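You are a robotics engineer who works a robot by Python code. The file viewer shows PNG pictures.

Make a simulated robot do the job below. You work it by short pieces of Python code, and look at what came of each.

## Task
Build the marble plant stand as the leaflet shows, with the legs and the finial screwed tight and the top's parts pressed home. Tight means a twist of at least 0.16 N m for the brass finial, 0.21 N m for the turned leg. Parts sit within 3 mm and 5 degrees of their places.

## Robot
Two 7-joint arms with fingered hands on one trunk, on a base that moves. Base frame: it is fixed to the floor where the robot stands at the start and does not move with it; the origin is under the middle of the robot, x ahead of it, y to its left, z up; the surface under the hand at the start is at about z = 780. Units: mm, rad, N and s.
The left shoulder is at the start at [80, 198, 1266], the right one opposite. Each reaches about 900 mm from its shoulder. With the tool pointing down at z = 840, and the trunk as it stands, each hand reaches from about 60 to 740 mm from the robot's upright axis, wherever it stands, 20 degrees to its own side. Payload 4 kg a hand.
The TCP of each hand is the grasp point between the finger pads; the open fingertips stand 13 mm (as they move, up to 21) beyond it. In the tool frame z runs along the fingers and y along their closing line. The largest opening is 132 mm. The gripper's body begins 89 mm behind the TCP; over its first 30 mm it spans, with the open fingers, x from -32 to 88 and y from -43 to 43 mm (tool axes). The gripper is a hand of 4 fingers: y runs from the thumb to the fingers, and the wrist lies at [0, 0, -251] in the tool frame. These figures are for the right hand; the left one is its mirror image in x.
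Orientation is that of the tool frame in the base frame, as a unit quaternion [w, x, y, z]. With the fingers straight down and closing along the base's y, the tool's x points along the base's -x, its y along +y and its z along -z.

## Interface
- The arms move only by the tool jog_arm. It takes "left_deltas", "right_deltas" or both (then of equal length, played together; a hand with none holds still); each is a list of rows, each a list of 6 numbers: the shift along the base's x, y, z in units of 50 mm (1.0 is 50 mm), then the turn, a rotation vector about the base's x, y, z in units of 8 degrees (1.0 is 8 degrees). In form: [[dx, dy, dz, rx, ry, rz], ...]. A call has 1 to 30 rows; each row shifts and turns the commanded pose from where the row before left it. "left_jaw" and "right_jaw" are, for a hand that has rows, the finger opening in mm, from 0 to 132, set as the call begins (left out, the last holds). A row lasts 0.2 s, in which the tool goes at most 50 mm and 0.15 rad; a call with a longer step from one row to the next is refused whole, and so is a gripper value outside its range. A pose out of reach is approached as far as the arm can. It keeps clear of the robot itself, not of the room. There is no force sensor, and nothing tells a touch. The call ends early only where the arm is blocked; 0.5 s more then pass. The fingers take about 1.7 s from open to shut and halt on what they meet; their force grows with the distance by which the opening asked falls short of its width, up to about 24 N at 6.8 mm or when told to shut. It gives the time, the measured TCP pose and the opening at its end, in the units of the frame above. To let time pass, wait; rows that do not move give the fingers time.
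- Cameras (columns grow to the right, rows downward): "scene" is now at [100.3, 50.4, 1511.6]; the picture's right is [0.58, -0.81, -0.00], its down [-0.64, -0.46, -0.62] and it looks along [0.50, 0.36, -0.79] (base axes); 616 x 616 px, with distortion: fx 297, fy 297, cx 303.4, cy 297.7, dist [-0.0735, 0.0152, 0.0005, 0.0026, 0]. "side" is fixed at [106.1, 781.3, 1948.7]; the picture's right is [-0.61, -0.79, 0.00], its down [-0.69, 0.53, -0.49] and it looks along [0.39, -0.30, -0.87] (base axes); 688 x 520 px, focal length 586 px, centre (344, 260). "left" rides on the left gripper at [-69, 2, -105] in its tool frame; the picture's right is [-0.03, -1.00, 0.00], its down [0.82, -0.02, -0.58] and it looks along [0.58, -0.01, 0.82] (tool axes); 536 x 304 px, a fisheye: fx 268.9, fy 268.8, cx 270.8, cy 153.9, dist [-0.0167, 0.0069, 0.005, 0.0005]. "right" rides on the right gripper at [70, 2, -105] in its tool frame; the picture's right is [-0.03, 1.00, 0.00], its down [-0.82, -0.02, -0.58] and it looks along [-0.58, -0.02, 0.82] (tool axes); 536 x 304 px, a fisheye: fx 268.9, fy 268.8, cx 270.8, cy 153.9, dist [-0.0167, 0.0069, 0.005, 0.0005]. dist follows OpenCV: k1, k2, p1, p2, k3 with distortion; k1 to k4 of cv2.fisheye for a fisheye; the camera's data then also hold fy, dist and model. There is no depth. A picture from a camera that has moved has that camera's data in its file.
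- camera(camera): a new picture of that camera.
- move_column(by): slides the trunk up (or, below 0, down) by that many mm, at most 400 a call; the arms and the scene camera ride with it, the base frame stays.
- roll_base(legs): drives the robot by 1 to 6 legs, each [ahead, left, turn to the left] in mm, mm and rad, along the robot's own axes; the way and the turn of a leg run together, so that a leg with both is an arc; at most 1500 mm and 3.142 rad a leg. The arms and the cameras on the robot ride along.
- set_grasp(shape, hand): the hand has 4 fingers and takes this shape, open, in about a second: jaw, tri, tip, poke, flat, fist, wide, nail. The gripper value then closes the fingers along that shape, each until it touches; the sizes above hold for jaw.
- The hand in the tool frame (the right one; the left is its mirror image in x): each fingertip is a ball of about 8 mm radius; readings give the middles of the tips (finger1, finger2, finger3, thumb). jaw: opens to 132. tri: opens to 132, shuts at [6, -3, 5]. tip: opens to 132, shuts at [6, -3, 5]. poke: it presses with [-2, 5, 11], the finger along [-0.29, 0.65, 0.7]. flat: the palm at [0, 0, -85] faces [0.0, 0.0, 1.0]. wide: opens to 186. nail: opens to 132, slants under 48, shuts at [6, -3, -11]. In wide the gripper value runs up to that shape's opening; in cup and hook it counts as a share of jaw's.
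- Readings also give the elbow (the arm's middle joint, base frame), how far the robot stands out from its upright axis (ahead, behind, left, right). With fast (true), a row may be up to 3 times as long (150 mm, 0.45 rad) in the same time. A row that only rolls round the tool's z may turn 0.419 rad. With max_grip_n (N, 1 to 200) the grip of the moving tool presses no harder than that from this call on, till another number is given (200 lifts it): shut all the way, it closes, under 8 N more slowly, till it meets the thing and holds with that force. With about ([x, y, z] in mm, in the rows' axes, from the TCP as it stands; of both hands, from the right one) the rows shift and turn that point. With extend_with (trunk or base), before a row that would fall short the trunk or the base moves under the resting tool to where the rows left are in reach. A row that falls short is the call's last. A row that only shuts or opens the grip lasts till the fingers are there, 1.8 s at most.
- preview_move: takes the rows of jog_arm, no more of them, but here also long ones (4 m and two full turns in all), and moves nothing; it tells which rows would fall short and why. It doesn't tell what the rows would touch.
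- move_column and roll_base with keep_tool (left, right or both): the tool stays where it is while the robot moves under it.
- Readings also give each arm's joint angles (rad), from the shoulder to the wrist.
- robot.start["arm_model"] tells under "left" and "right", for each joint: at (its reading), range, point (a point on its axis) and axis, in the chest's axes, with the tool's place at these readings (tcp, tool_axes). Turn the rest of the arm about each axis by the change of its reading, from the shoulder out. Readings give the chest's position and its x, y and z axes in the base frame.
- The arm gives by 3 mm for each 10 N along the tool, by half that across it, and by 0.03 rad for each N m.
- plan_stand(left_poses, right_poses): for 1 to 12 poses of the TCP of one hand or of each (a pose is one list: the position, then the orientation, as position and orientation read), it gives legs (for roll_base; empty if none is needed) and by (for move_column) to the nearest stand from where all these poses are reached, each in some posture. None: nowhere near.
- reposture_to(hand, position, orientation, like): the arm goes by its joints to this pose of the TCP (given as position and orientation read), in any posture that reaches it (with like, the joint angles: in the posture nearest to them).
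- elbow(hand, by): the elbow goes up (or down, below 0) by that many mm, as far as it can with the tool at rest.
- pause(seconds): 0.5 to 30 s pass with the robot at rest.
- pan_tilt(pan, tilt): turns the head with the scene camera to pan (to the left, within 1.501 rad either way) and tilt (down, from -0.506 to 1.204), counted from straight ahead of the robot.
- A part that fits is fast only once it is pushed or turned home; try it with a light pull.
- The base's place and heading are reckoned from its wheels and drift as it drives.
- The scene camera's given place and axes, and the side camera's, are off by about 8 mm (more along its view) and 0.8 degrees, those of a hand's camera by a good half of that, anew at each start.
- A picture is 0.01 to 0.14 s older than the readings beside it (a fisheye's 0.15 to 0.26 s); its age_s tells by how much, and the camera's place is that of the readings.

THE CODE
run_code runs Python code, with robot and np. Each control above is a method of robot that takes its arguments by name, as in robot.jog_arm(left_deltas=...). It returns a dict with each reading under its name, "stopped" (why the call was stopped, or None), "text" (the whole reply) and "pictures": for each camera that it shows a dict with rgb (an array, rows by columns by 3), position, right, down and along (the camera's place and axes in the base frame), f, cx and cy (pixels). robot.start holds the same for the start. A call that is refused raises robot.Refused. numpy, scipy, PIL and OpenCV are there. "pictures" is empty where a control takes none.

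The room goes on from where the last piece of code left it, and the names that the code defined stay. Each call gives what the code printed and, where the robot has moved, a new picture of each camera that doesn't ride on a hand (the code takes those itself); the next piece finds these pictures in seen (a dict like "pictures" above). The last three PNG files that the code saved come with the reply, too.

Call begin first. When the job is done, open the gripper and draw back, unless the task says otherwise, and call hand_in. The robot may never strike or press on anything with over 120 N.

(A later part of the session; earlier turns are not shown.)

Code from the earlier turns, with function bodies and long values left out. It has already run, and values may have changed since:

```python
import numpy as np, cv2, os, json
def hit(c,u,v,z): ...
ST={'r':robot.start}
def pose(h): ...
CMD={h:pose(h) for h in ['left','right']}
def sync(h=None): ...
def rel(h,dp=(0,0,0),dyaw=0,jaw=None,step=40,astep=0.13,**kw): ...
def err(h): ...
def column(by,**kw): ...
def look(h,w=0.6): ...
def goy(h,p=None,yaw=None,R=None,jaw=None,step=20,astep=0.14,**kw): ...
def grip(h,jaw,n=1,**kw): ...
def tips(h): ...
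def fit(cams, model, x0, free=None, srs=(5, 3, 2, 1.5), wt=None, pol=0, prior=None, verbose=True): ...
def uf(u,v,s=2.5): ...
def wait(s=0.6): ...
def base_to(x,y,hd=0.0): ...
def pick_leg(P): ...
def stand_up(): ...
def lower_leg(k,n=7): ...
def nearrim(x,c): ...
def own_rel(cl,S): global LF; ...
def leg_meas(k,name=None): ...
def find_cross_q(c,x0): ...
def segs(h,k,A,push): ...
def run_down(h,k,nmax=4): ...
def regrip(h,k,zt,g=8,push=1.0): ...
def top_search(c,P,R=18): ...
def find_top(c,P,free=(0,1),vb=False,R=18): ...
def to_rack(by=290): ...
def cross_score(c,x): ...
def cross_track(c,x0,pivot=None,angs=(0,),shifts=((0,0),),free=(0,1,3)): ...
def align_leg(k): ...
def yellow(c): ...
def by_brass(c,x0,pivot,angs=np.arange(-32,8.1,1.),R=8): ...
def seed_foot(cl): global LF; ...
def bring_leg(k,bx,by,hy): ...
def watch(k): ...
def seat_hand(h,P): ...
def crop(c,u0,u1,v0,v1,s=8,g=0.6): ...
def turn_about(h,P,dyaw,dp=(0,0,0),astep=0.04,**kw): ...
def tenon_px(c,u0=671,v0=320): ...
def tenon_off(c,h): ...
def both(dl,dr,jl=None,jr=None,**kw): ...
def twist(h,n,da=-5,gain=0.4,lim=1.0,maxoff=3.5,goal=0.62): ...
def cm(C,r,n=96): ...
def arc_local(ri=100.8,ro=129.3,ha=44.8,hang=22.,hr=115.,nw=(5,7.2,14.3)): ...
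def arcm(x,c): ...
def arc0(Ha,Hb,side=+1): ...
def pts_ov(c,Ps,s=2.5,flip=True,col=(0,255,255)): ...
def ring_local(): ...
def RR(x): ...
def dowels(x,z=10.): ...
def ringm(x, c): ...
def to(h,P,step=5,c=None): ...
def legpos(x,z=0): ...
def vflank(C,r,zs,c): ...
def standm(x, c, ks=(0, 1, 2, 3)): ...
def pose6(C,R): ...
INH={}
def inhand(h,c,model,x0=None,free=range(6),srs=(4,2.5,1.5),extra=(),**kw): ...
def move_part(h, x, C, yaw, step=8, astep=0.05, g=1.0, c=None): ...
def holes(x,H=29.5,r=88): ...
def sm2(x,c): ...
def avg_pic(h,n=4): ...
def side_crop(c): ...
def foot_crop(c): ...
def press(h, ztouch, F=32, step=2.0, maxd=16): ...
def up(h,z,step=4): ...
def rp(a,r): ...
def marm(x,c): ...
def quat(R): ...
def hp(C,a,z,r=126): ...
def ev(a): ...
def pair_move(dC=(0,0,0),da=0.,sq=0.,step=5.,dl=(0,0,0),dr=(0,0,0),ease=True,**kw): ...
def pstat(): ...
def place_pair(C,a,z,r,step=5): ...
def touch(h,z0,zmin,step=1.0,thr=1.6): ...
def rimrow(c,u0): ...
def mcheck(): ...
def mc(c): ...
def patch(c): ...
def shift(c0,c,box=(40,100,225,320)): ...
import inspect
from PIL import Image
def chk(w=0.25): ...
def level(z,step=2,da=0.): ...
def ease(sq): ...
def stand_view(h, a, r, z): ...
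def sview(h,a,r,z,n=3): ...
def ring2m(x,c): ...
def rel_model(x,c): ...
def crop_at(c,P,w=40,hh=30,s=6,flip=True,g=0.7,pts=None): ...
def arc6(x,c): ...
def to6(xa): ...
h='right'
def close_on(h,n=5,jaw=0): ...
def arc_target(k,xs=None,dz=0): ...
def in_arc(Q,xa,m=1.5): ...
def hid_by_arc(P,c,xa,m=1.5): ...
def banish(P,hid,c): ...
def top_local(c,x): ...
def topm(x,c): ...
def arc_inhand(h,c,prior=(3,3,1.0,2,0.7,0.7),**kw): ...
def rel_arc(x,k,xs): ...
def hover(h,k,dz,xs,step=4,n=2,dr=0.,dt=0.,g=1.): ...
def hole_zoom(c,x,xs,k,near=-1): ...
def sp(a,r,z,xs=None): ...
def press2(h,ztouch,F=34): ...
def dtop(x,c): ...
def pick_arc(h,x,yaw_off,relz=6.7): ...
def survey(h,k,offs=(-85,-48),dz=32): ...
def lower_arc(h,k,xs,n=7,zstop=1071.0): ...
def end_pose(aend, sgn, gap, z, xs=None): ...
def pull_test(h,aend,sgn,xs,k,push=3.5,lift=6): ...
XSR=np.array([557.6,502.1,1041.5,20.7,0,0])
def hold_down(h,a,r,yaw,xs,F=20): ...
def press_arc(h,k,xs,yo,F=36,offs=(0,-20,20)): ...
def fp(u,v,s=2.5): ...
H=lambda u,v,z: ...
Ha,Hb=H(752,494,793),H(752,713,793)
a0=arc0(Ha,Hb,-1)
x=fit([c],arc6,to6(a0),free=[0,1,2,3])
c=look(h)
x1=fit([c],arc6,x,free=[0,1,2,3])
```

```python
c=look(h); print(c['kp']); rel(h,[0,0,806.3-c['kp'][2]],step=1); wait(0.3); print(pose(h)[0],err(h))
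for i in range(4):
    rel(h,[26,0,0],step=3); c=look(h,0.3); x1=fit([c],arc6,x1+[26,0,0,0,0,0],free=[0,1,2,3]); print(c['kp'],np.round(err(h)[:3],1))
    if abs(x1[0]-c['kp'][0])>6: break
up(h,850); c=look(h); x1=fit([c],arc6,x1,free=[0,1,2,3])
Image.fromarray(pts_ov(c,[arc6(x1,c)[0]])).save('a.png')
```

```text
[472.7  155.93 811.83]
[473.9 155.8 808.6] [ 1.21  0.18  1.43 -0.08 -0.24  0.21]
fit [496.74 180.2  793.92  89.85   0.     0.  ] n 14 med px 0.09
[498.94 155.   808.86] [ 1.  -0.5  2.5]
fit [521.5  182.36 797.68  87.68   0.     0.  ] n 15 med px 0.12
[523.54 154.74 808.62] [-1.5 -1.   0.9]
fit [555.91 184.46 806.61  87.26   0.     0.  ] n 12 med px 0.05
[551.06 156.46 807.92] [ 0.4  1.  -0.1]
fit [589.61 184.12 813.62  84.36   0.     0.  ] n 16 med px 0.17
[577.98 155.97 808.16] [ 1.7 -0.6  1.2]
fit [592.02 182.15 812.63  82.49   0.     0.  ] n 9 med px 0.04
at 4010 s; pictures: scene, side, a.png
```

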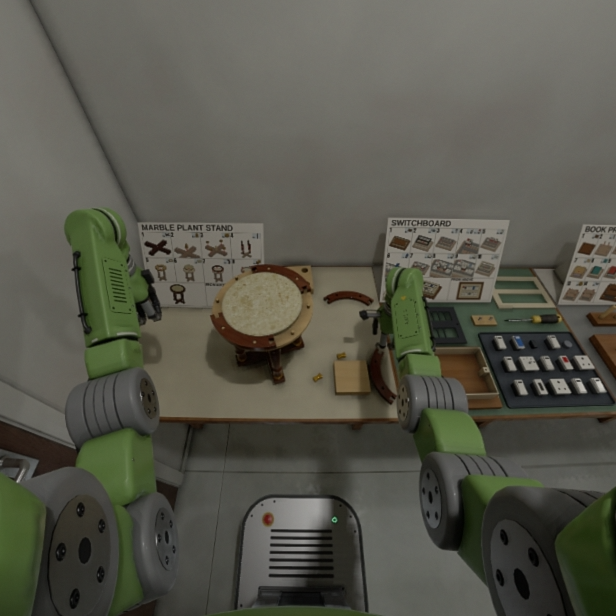

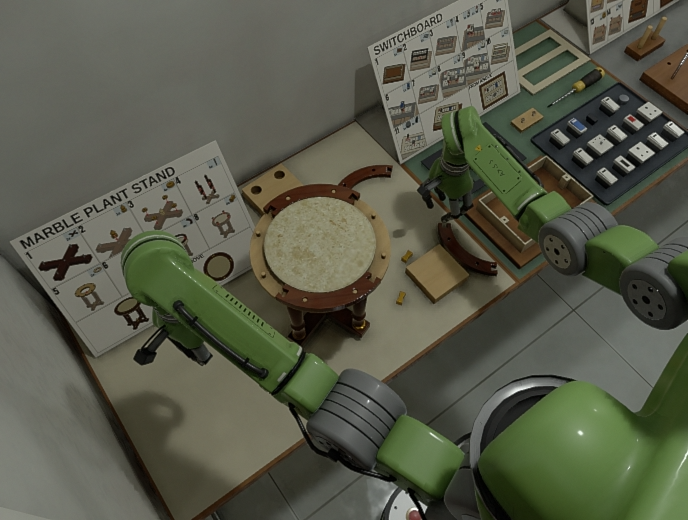

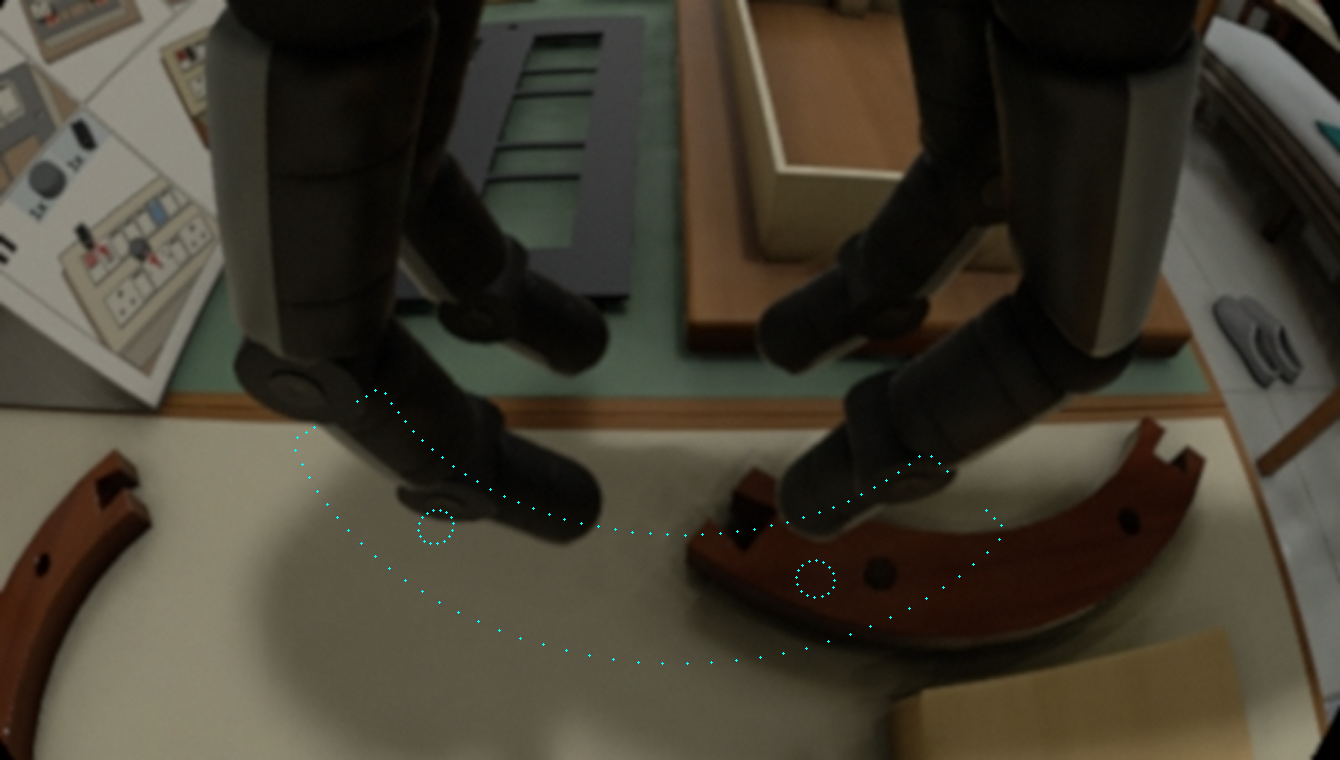

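```python
Ha,Hb=H(880,574,793),H(1129,520,793); a0=arc0(Ha,Hb,-1); x=fit([c],arc6,to6(a0),free=[0,1,2,3])
Cc=x[:3]-115*ev(x[3]); ag=x[3]-32; G=Cc+113.6*ev(ag); print(G,ag)
goy(h,[G[0],G[1],850],ag-90,step=6,jaw=44,max_grip_n=10); wait(0.8); to(h,[G[0],G[1],818],step=4); c=look(h); x=fit([c],arc6,x,free=[0,1,2,3]); print(c['kp'])
Image.fromarray(pts_ov(c,[arc6(x,c)[0]])).save('a.png')
```

```text
fit [482.19 176.59 791.16  95.42   0.     0.  ] n 118 med px 0.13
[543.89 163.69 791.16] 63.42039248415048
fit [482.59 176.53 792.71  95.71   0.     0.  ] n 40 med px 0.12
[543.32 162.23 816.98]
at 4016 s; pictures: scene, side, a.png
```

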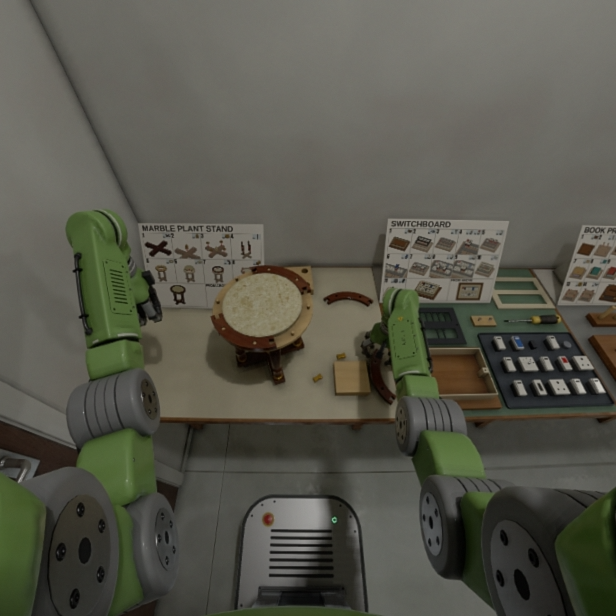

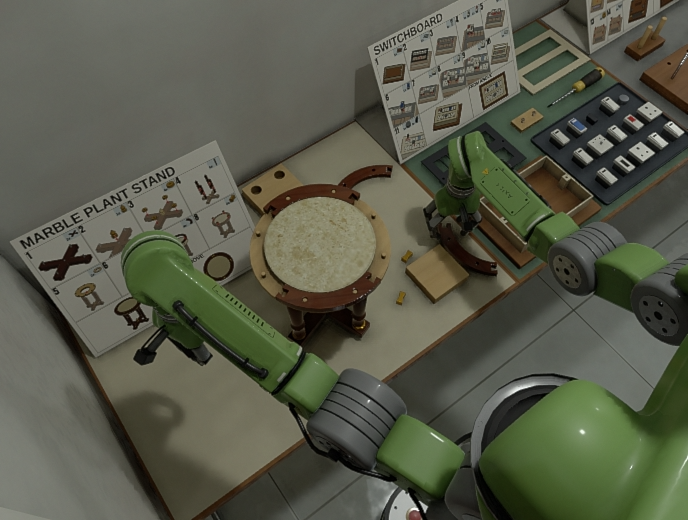

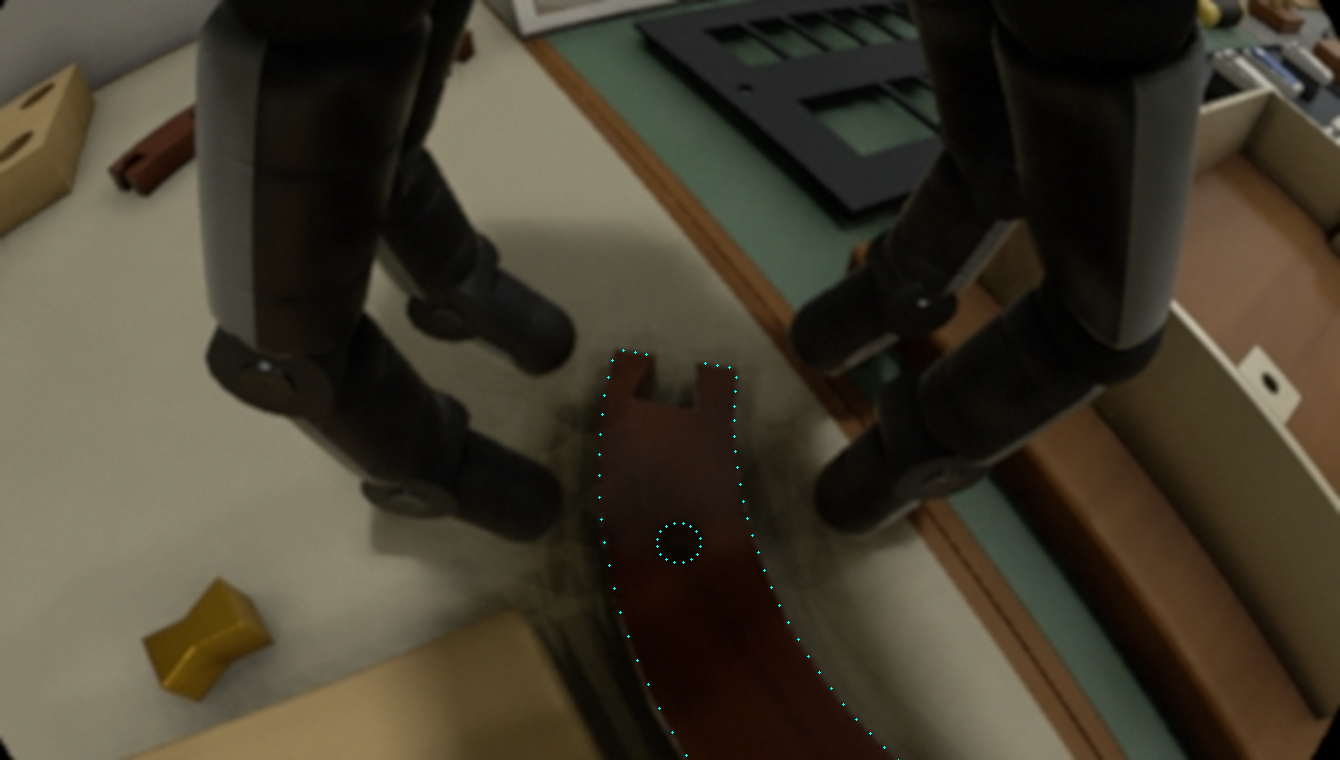

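```python
to(h,[G[0],G[1],803],step=3,c=c); to(h,[G[0],G[1],796.6],step=1.5); print(pose(h)[0],err(h))
print(close_on(h,10,15)); c=look(h); x=fit([c],arc6,x,free=[0,1,3]); k0=c['kp']
rel(h,[0,0,6],step=1.5); rel(h,[20,0,0],step=3)
base_to(60,404); wait(1.5); sync(); c=look(h); print(c['kp'],ST['r']['right_width'])
x=fit([c],arc6,x+np.r_[c['kp']-k0,0,0,0],free=[0,1,2,3])
Image.fromarray(pts_ov(c,[arc6(x,c)[0]])).save('a.png')
```

```text
[544.8 163.1 796.5] [ 2.09 -1.06 -0.08 -0.05 -0.22 -0.24]
[24.7, 24.8, 24.8]
fit [482.66 177.52 792.71  94.38   0.     0.  ] n 21 med px 0.12
base [61.2, 402.9, -0.008] None
[639.73 159.67 803.7 ] 24.8
fit [579.52 174.03 798.94  93.75   0.     0.  ] n 29 med px 0.13
at 4029 s; pictures: scene, side, a.png
```

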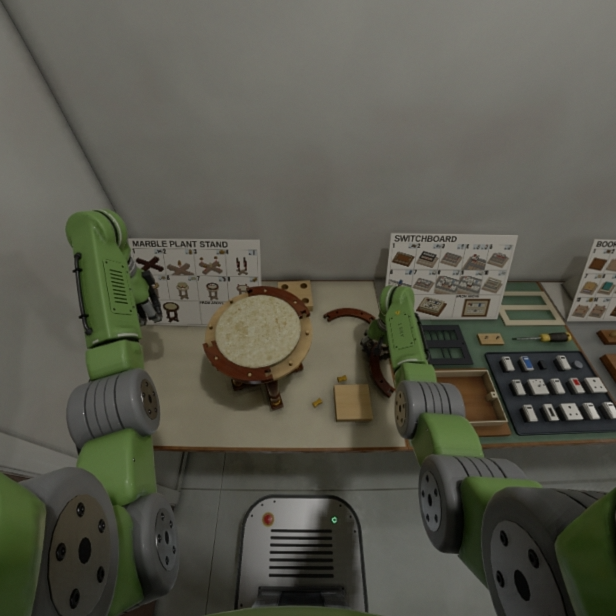

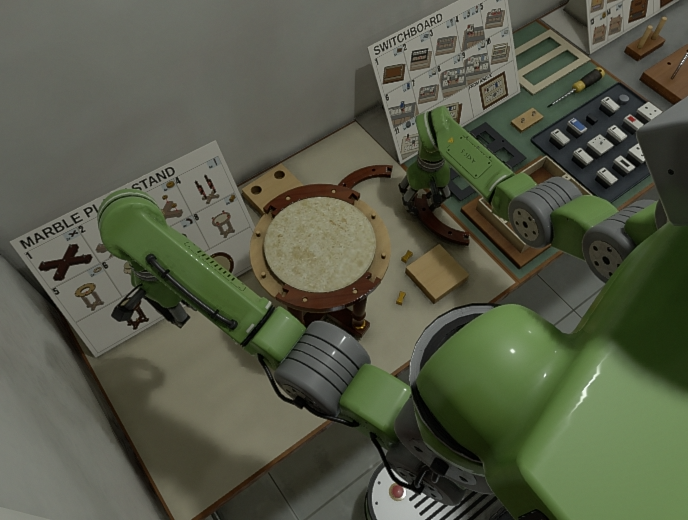

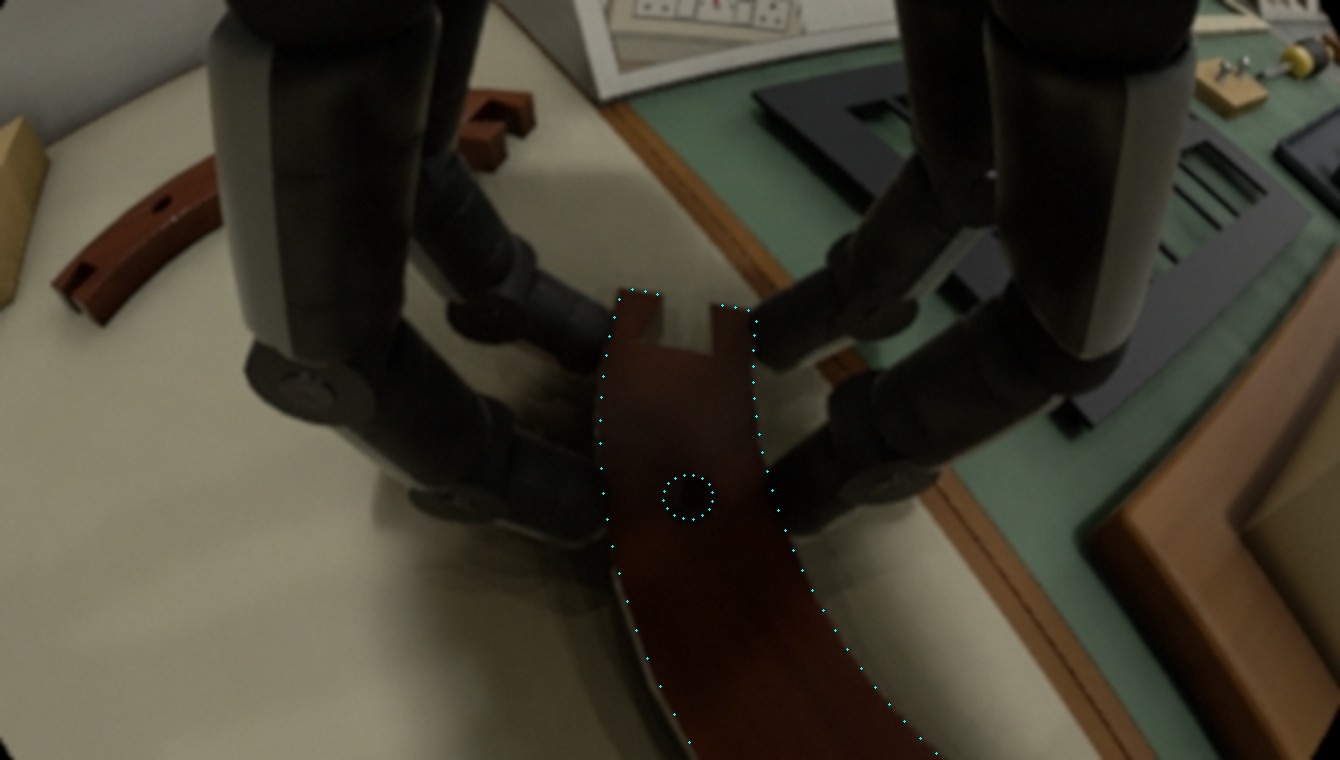

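```python
rel(h,[8,10,0],step=3); to(h,[648,170,796.3],step=1.5); grip(h,44,max_grip_n=5); wait(1); up(h,840)
x=x+[8,10,0,0,0,0]; x[2]=792.3
goy(h,[x[0],x[1],850],x[3]-90,step=8,jaw=46); wait(0.6); c=look(h); x=fit([c],arc6,x,free=[0,1,2,3])
c,x=pick_arc(h,x,-90,relz=7.1)
Image.fromarray(pts_ov(c,[arc6(x,c)[0]])).save('a.png')
```

```text
fit [588.56 184.28 791.19  94.38   0.     0.  ] n 81 med px 0.14
fit [588.78 184.54 792.3   94.49   0.     0.  ] n 88 med px 0.25
[589.79 183.   799.52] rel [0.86 1.64 7.22]
[23.7, 24.0, 24.0]
fit [588.68 184.62 793.03  93.87   0.33   0.16] n 73 med px 0.17
fit [586.57 185.82 805.81  93.82   0.12   0.27] n 90 med px 0.15
[587.98 184.18 811.86] [1.26 1.77 6.05] 24.0
at 4055 s; pictures: scene, side, a.png
```

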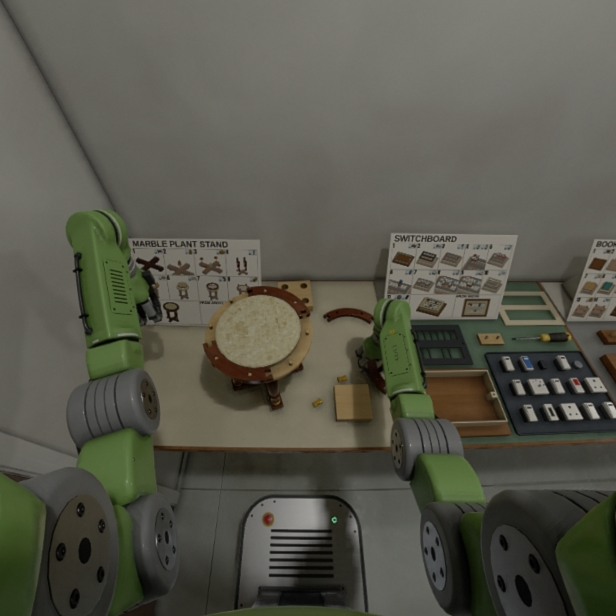

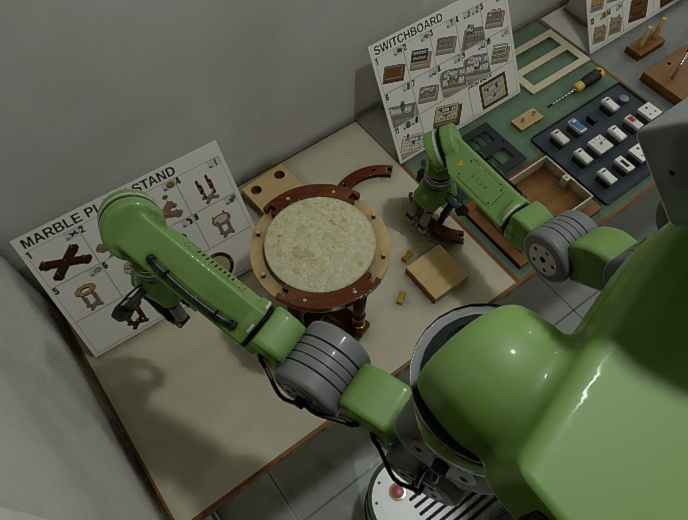

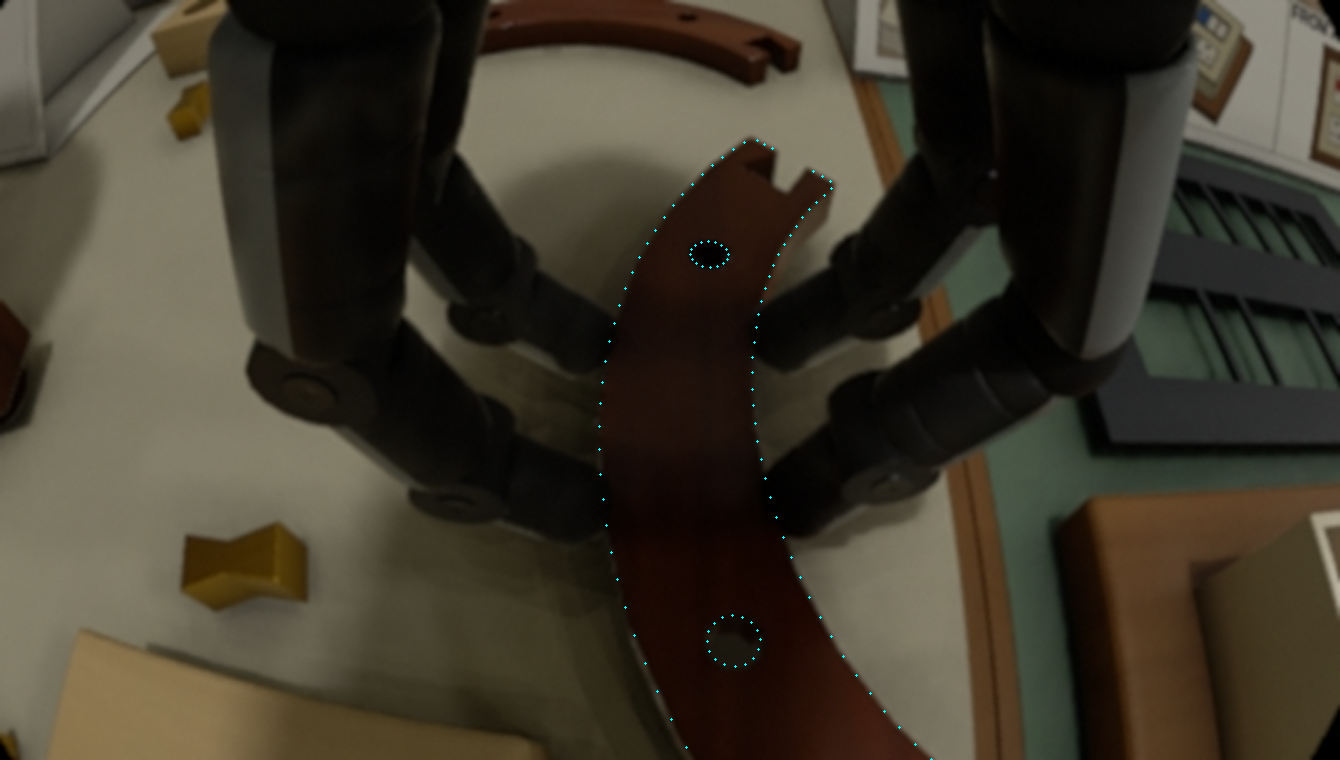

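```python
rel(h,[0,15,70],step=6); goy(h,[600,220,1050],None,step=9)
column(48); wait(0.8); sync(); print(pose(h)[0],pose('left')[0],ST['r']['chest position'])
goy(h,[590,260,1100],80,step=9,astep=0.08); goy(h,[570,380,1100],155.6,step=9,astep=0.08)
c=look(h); x=arc_inhand(h,c)
c['arcs']=[x]; xs=fit([c],topm,XSR,free=[0,1,2,3],srs=(6,4,2.5,1.5)); XSR=xs.copy()
sv=survey(h,-135)
Image.fromarray(np.vstack([pts_ov(c,[topm(xs,c)[0]]) for c,xs in sv])).save('a.png')
```

```text
[ 601.5  222.9 1085.4] [ 586.5  765.2 1101.5] [64.5, 401.0, 1427.4]
fit [ 568.99  379.54 1095.16 -115.61   -0.26    0.31] n 75 med px 0.24
fit [ 558.25  501.79 1041.95   19.22    0.      0.  ] n 215 med px 0.28
arc vs place [r,t,z,yaw,tilt r,tilt t] [-84.77   0.03  32.13   0.36  -0.2    0.55] inhand [1.6 1.5 6.1]
fit [ 557.02  501.26 1041.45   19.17    0.      0.  ] n 154 med px 0.26
arc vs place [r,t,z,yaw,tilt r,tilt t] [-48.75   0.16  30.09   0.08  -0.12  -0.18] inhand [1.4 1.3 6.5]
fit [ 557.7   501.74 1041.37   19.15    0.      0.  ] n 139 med px 0.26
at 4079 s; pictures: scene, side, a.png
```

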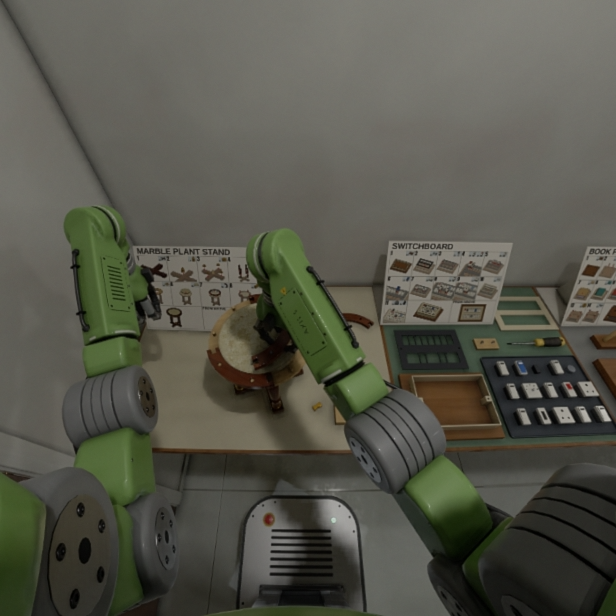

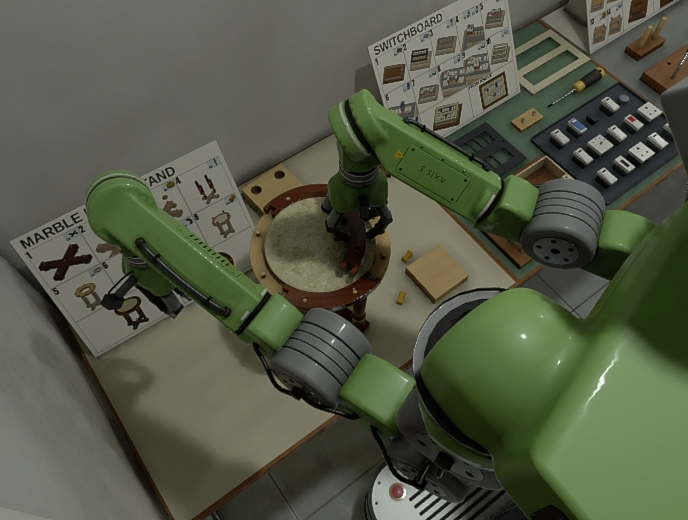

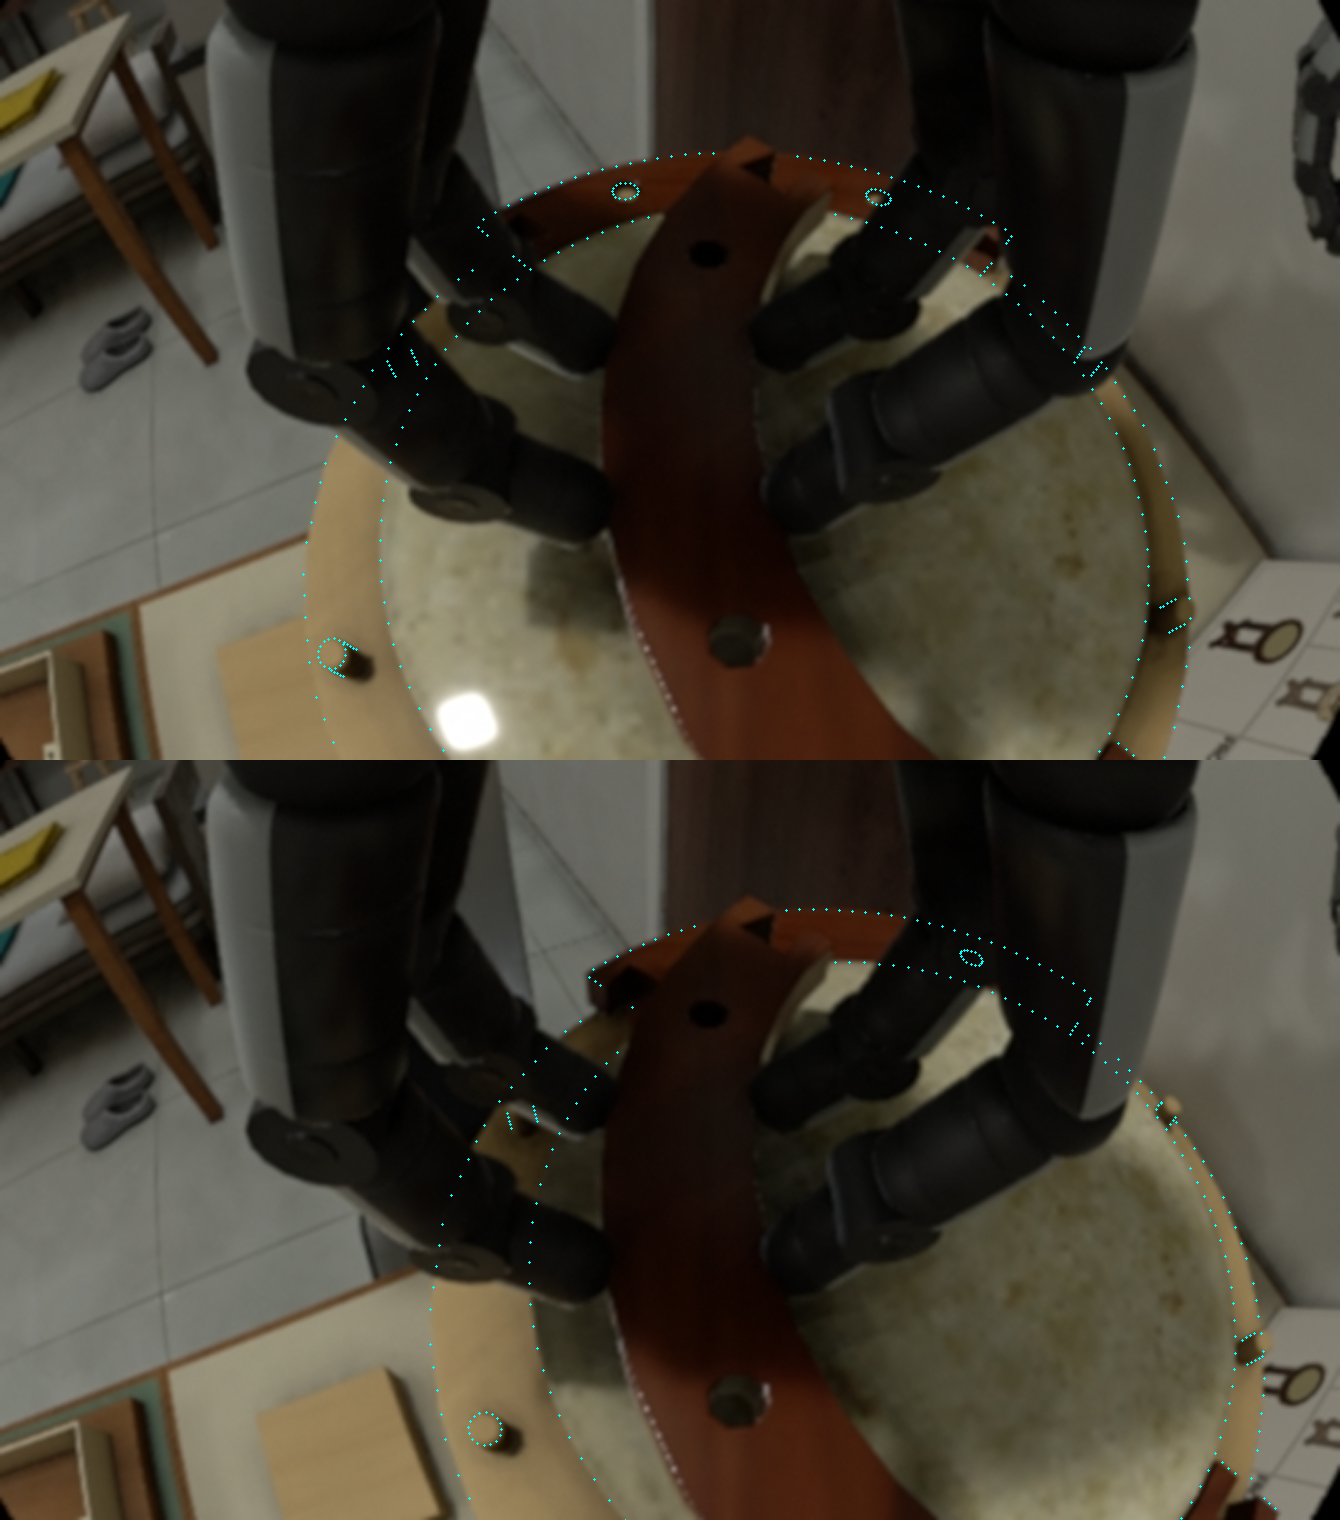

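```python
XSR=np.array([557.5,501.6,1041.4,19.16,0,0]); k=-135
c,x=hover(h,k,24,XSR,step=7,n=1); c,x=hover(h,k,17,XSR,step=2.5,n=2,dt=-0.4,dr=0.3)
c=avg_pic(h,8); x=arc_inhand(h,c); print(rel_arc(x,k,XSR),c['kp'])
c['arcs']=[x]; xs=fit([c],topm,XSR,free=[0,1,2,3],prior=(1,1,1,0.5)); print(rel_arc(x,k,xs))
Image.fromarray(np.vstack([pts_ov(c,[arc6(x,c)[0],topm(xs,c)[0]])[:,188:],hole_zoom(c,x,XSR,k,near=1)])).save('a.png')
```

```text
arc vs place [r,t,z,yaw,tilt r,tilt t] [ 1.11  1.66 28.87 -0.08  0.83  0.65] inhand [2.  1.6 4.9]
arc vs place [r,t,z,yaw,tilt r,tilt t] [ 1.62  0.58 17.88 -0.09 -0.31 -0.12] inhand [2.  1.7 5. ]
fit [ 507.25  396.35 1073.35 -115.92   -0.      0.37] n 63 med px 0.16
[ 1.63  0.65 17.95 -0.08 -0.33 -0.16] [ 506.21  398.87 1078.25]
fit [ 557.73  500.66 1042.8    19.29    0.      0.  ] n 50 med px 0.13
[ 0.88 -0.23 16.55 -0.21 -0.33 -0.16]
at 4087 s; pictures: scene, side, a.png
```

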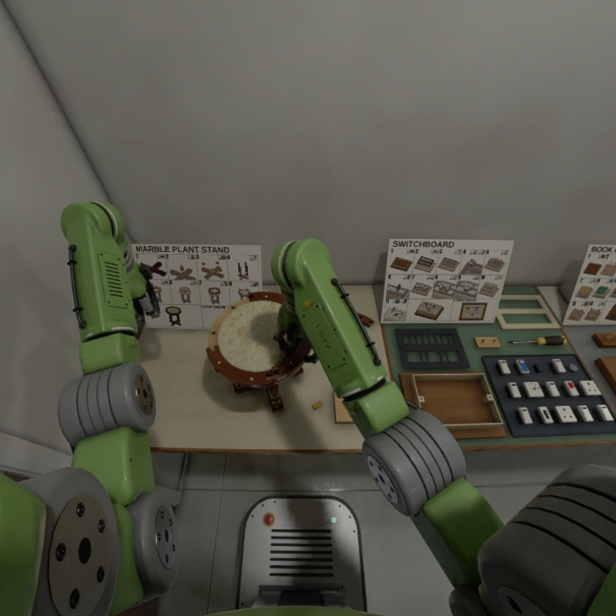

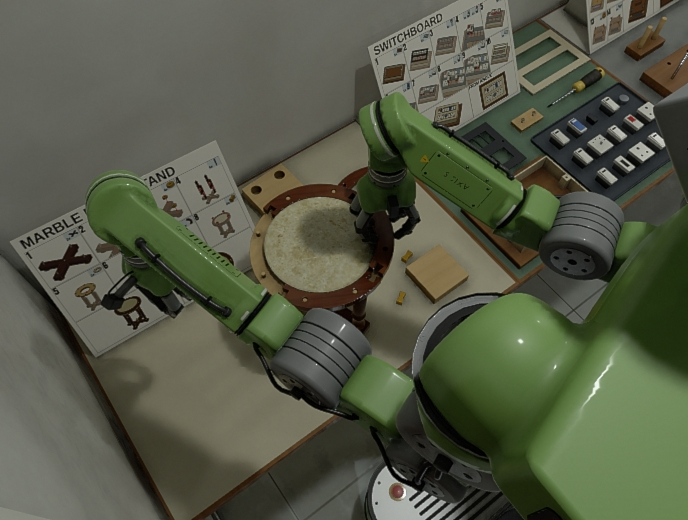

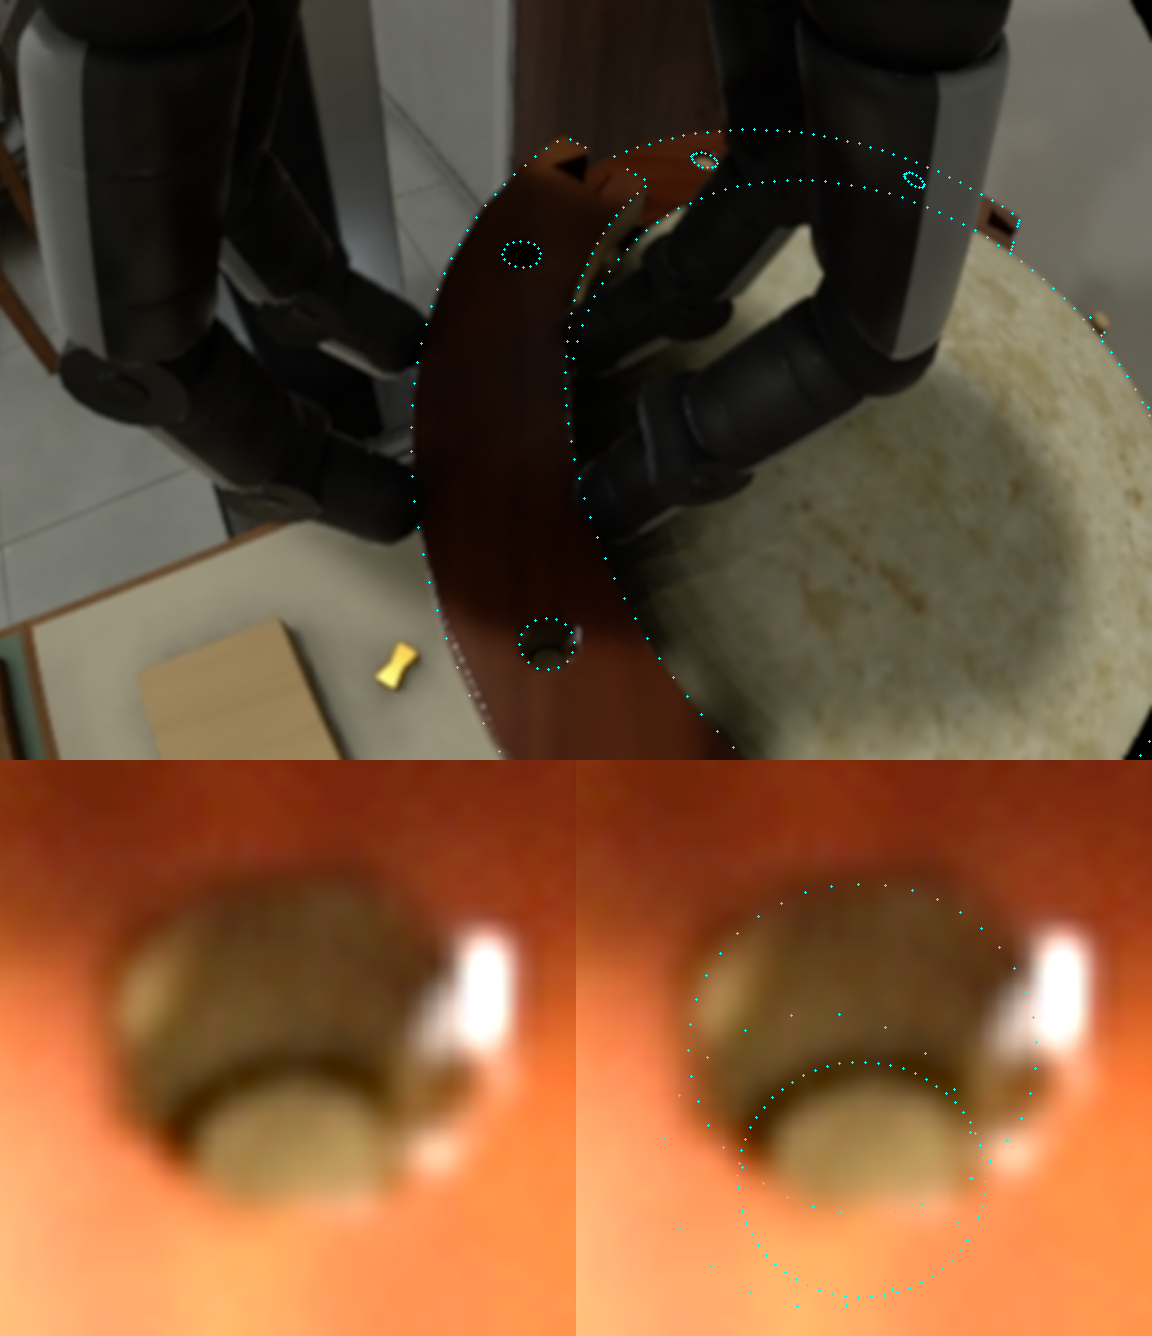

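```python
def state(h,k,n=4,w=0.4):
    wait(w); c=avg_pic(h,n); x=arc_inhand(h,c,verbose=False); c['arcs']=[x]; xs=fit([c],topm,XSR,free=[0,1,2,3],prior=(1,1,1,0.5),verbose=False)
    print(np.round(c['kp'],1),'cmd z %.1f'%CMD[h][0][2],'kin',rel_arc(x,k,XSR),'pic',rel_arc(x,k,xs)[:4],'inhand',np.round(INH[h][0],1)); return c,x,xs
a=XSR[3]+k; er,et=ev(a),ev(a+90)
rel(h,-0.4*et+[0,0,-2],step=0.7); c,x,xs=state(h,k)
rel(h,[0,0,-1.5],step=0.5); c,x,xs=state(h,k)
rel(h,[0,0,-1.2],step=0.5); c,x,xs=state(h,k,8)
Image.fromarray(np.vstack([pts_ov(c,[arc6(x,c)[0]])[:,188:],hole_zoom(c,x,XSR,k,near=1)])).save('a.png')
```

```text
[ 506.3  400.2 1076.2] cmd z 1074.8 kin [ 0.4   0.06 15.79 -0.1  -0.28 -0.31] pic [-0.42 -1.02 16.13 -0.16] inhand [2.  1.7 5. ]
[ 505.9  400.6 1073.6] cmd z 1073.3 kin [ 0.21 -0.26 13.7  -0.02 -0.43  0.29] pic [-0.33  0.75 14.64  0.15] inhand [2.2 1.8 4.5]
[ 506.2  400.6 1073.4] cmd z 1072.1 kin [ 0.21 -0.13 13.42  0.   -0.33  0.63] pic [-0.75 -0.74 13.85 -0.13] inhand [2.  1.9 4.5]
at 4090 s; pictures: scene, side, a.png
```

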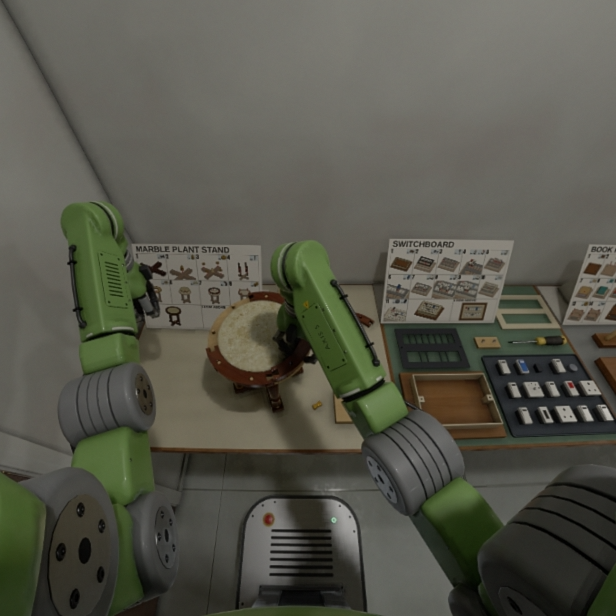

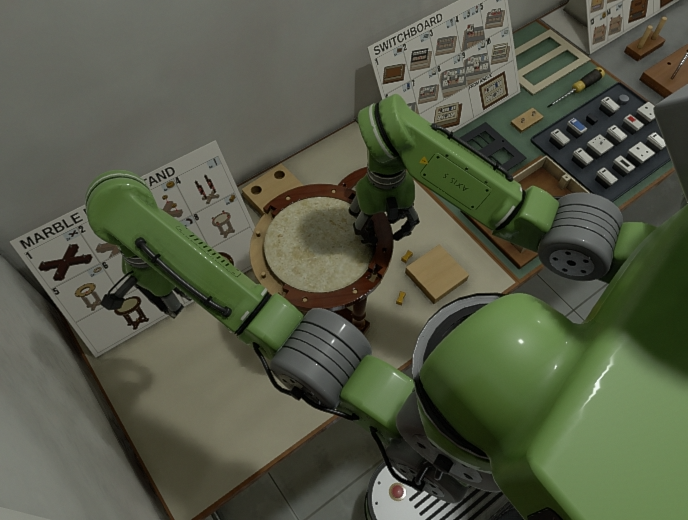

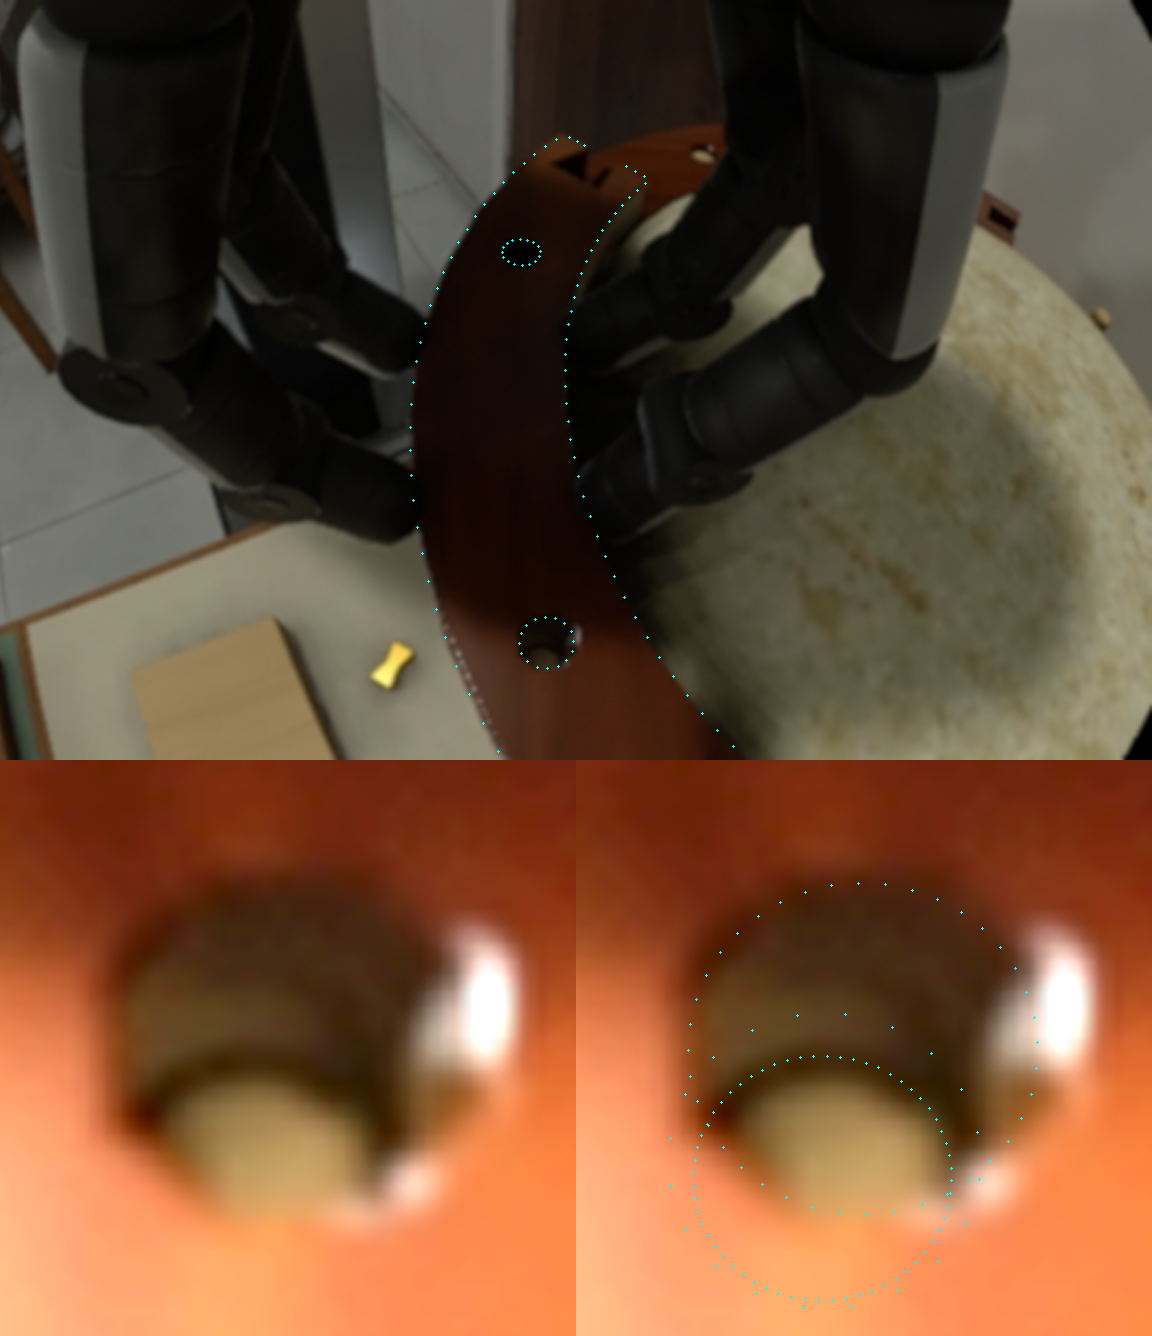

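```python
rel(h,0.6*et+0.2*er,step=0.4); c,x,xs=state(h,k,4); ims=[hole_zoom(c,x,XSR,k,near=1)[:,:576]]
for i in range(3):
    rel(h,[0,0,-1.2],step=0.5); c,x,xs=state(h,k,4); ims.append(hole_zoom(c,x,XSR,k,near=1)[:,:576])
    if c['kp'][2]-CMD[h][0][2]>3 : break
while len(ims)<4: ims.append(ims[-1]*0)
Image.fromarray(np.vstack([pts_ov(c,[arc6(x,c)[0]])[:500,188:],np.hstack(ims[:2])[80:500],np.hstack(ims[2:])[80:500]])).save('a.png')
```

```text
[ 508.2  399.6 1074.6] cmd z 1072.1 kin [ 0.27  1.91 14.77 -0.3  -0.13 -0.29] pic [-1.55 -0.24 13.35 -0.38] inhand [1.9 1.9 4.4]
[ 508.3  400.3 1072.5] cmd z 1070.9 kin [-0.44  1.66 12.33 -0.24 -0.32  0.  ] pic [-1.3  -0.08 11.75 -0.33] inhand [1.9 1.9 4.8]
[ 507.8  400.6 1072.7] cmd z 1069.7 kin [-0.56  1.56 12.62  0.07 -0.38  0.43] pic [-1.12 -0.4  11.31 -0.19] inhand [2.3 1.8 4.7]
at 4094 s; pictures: scene, side, a.png
```

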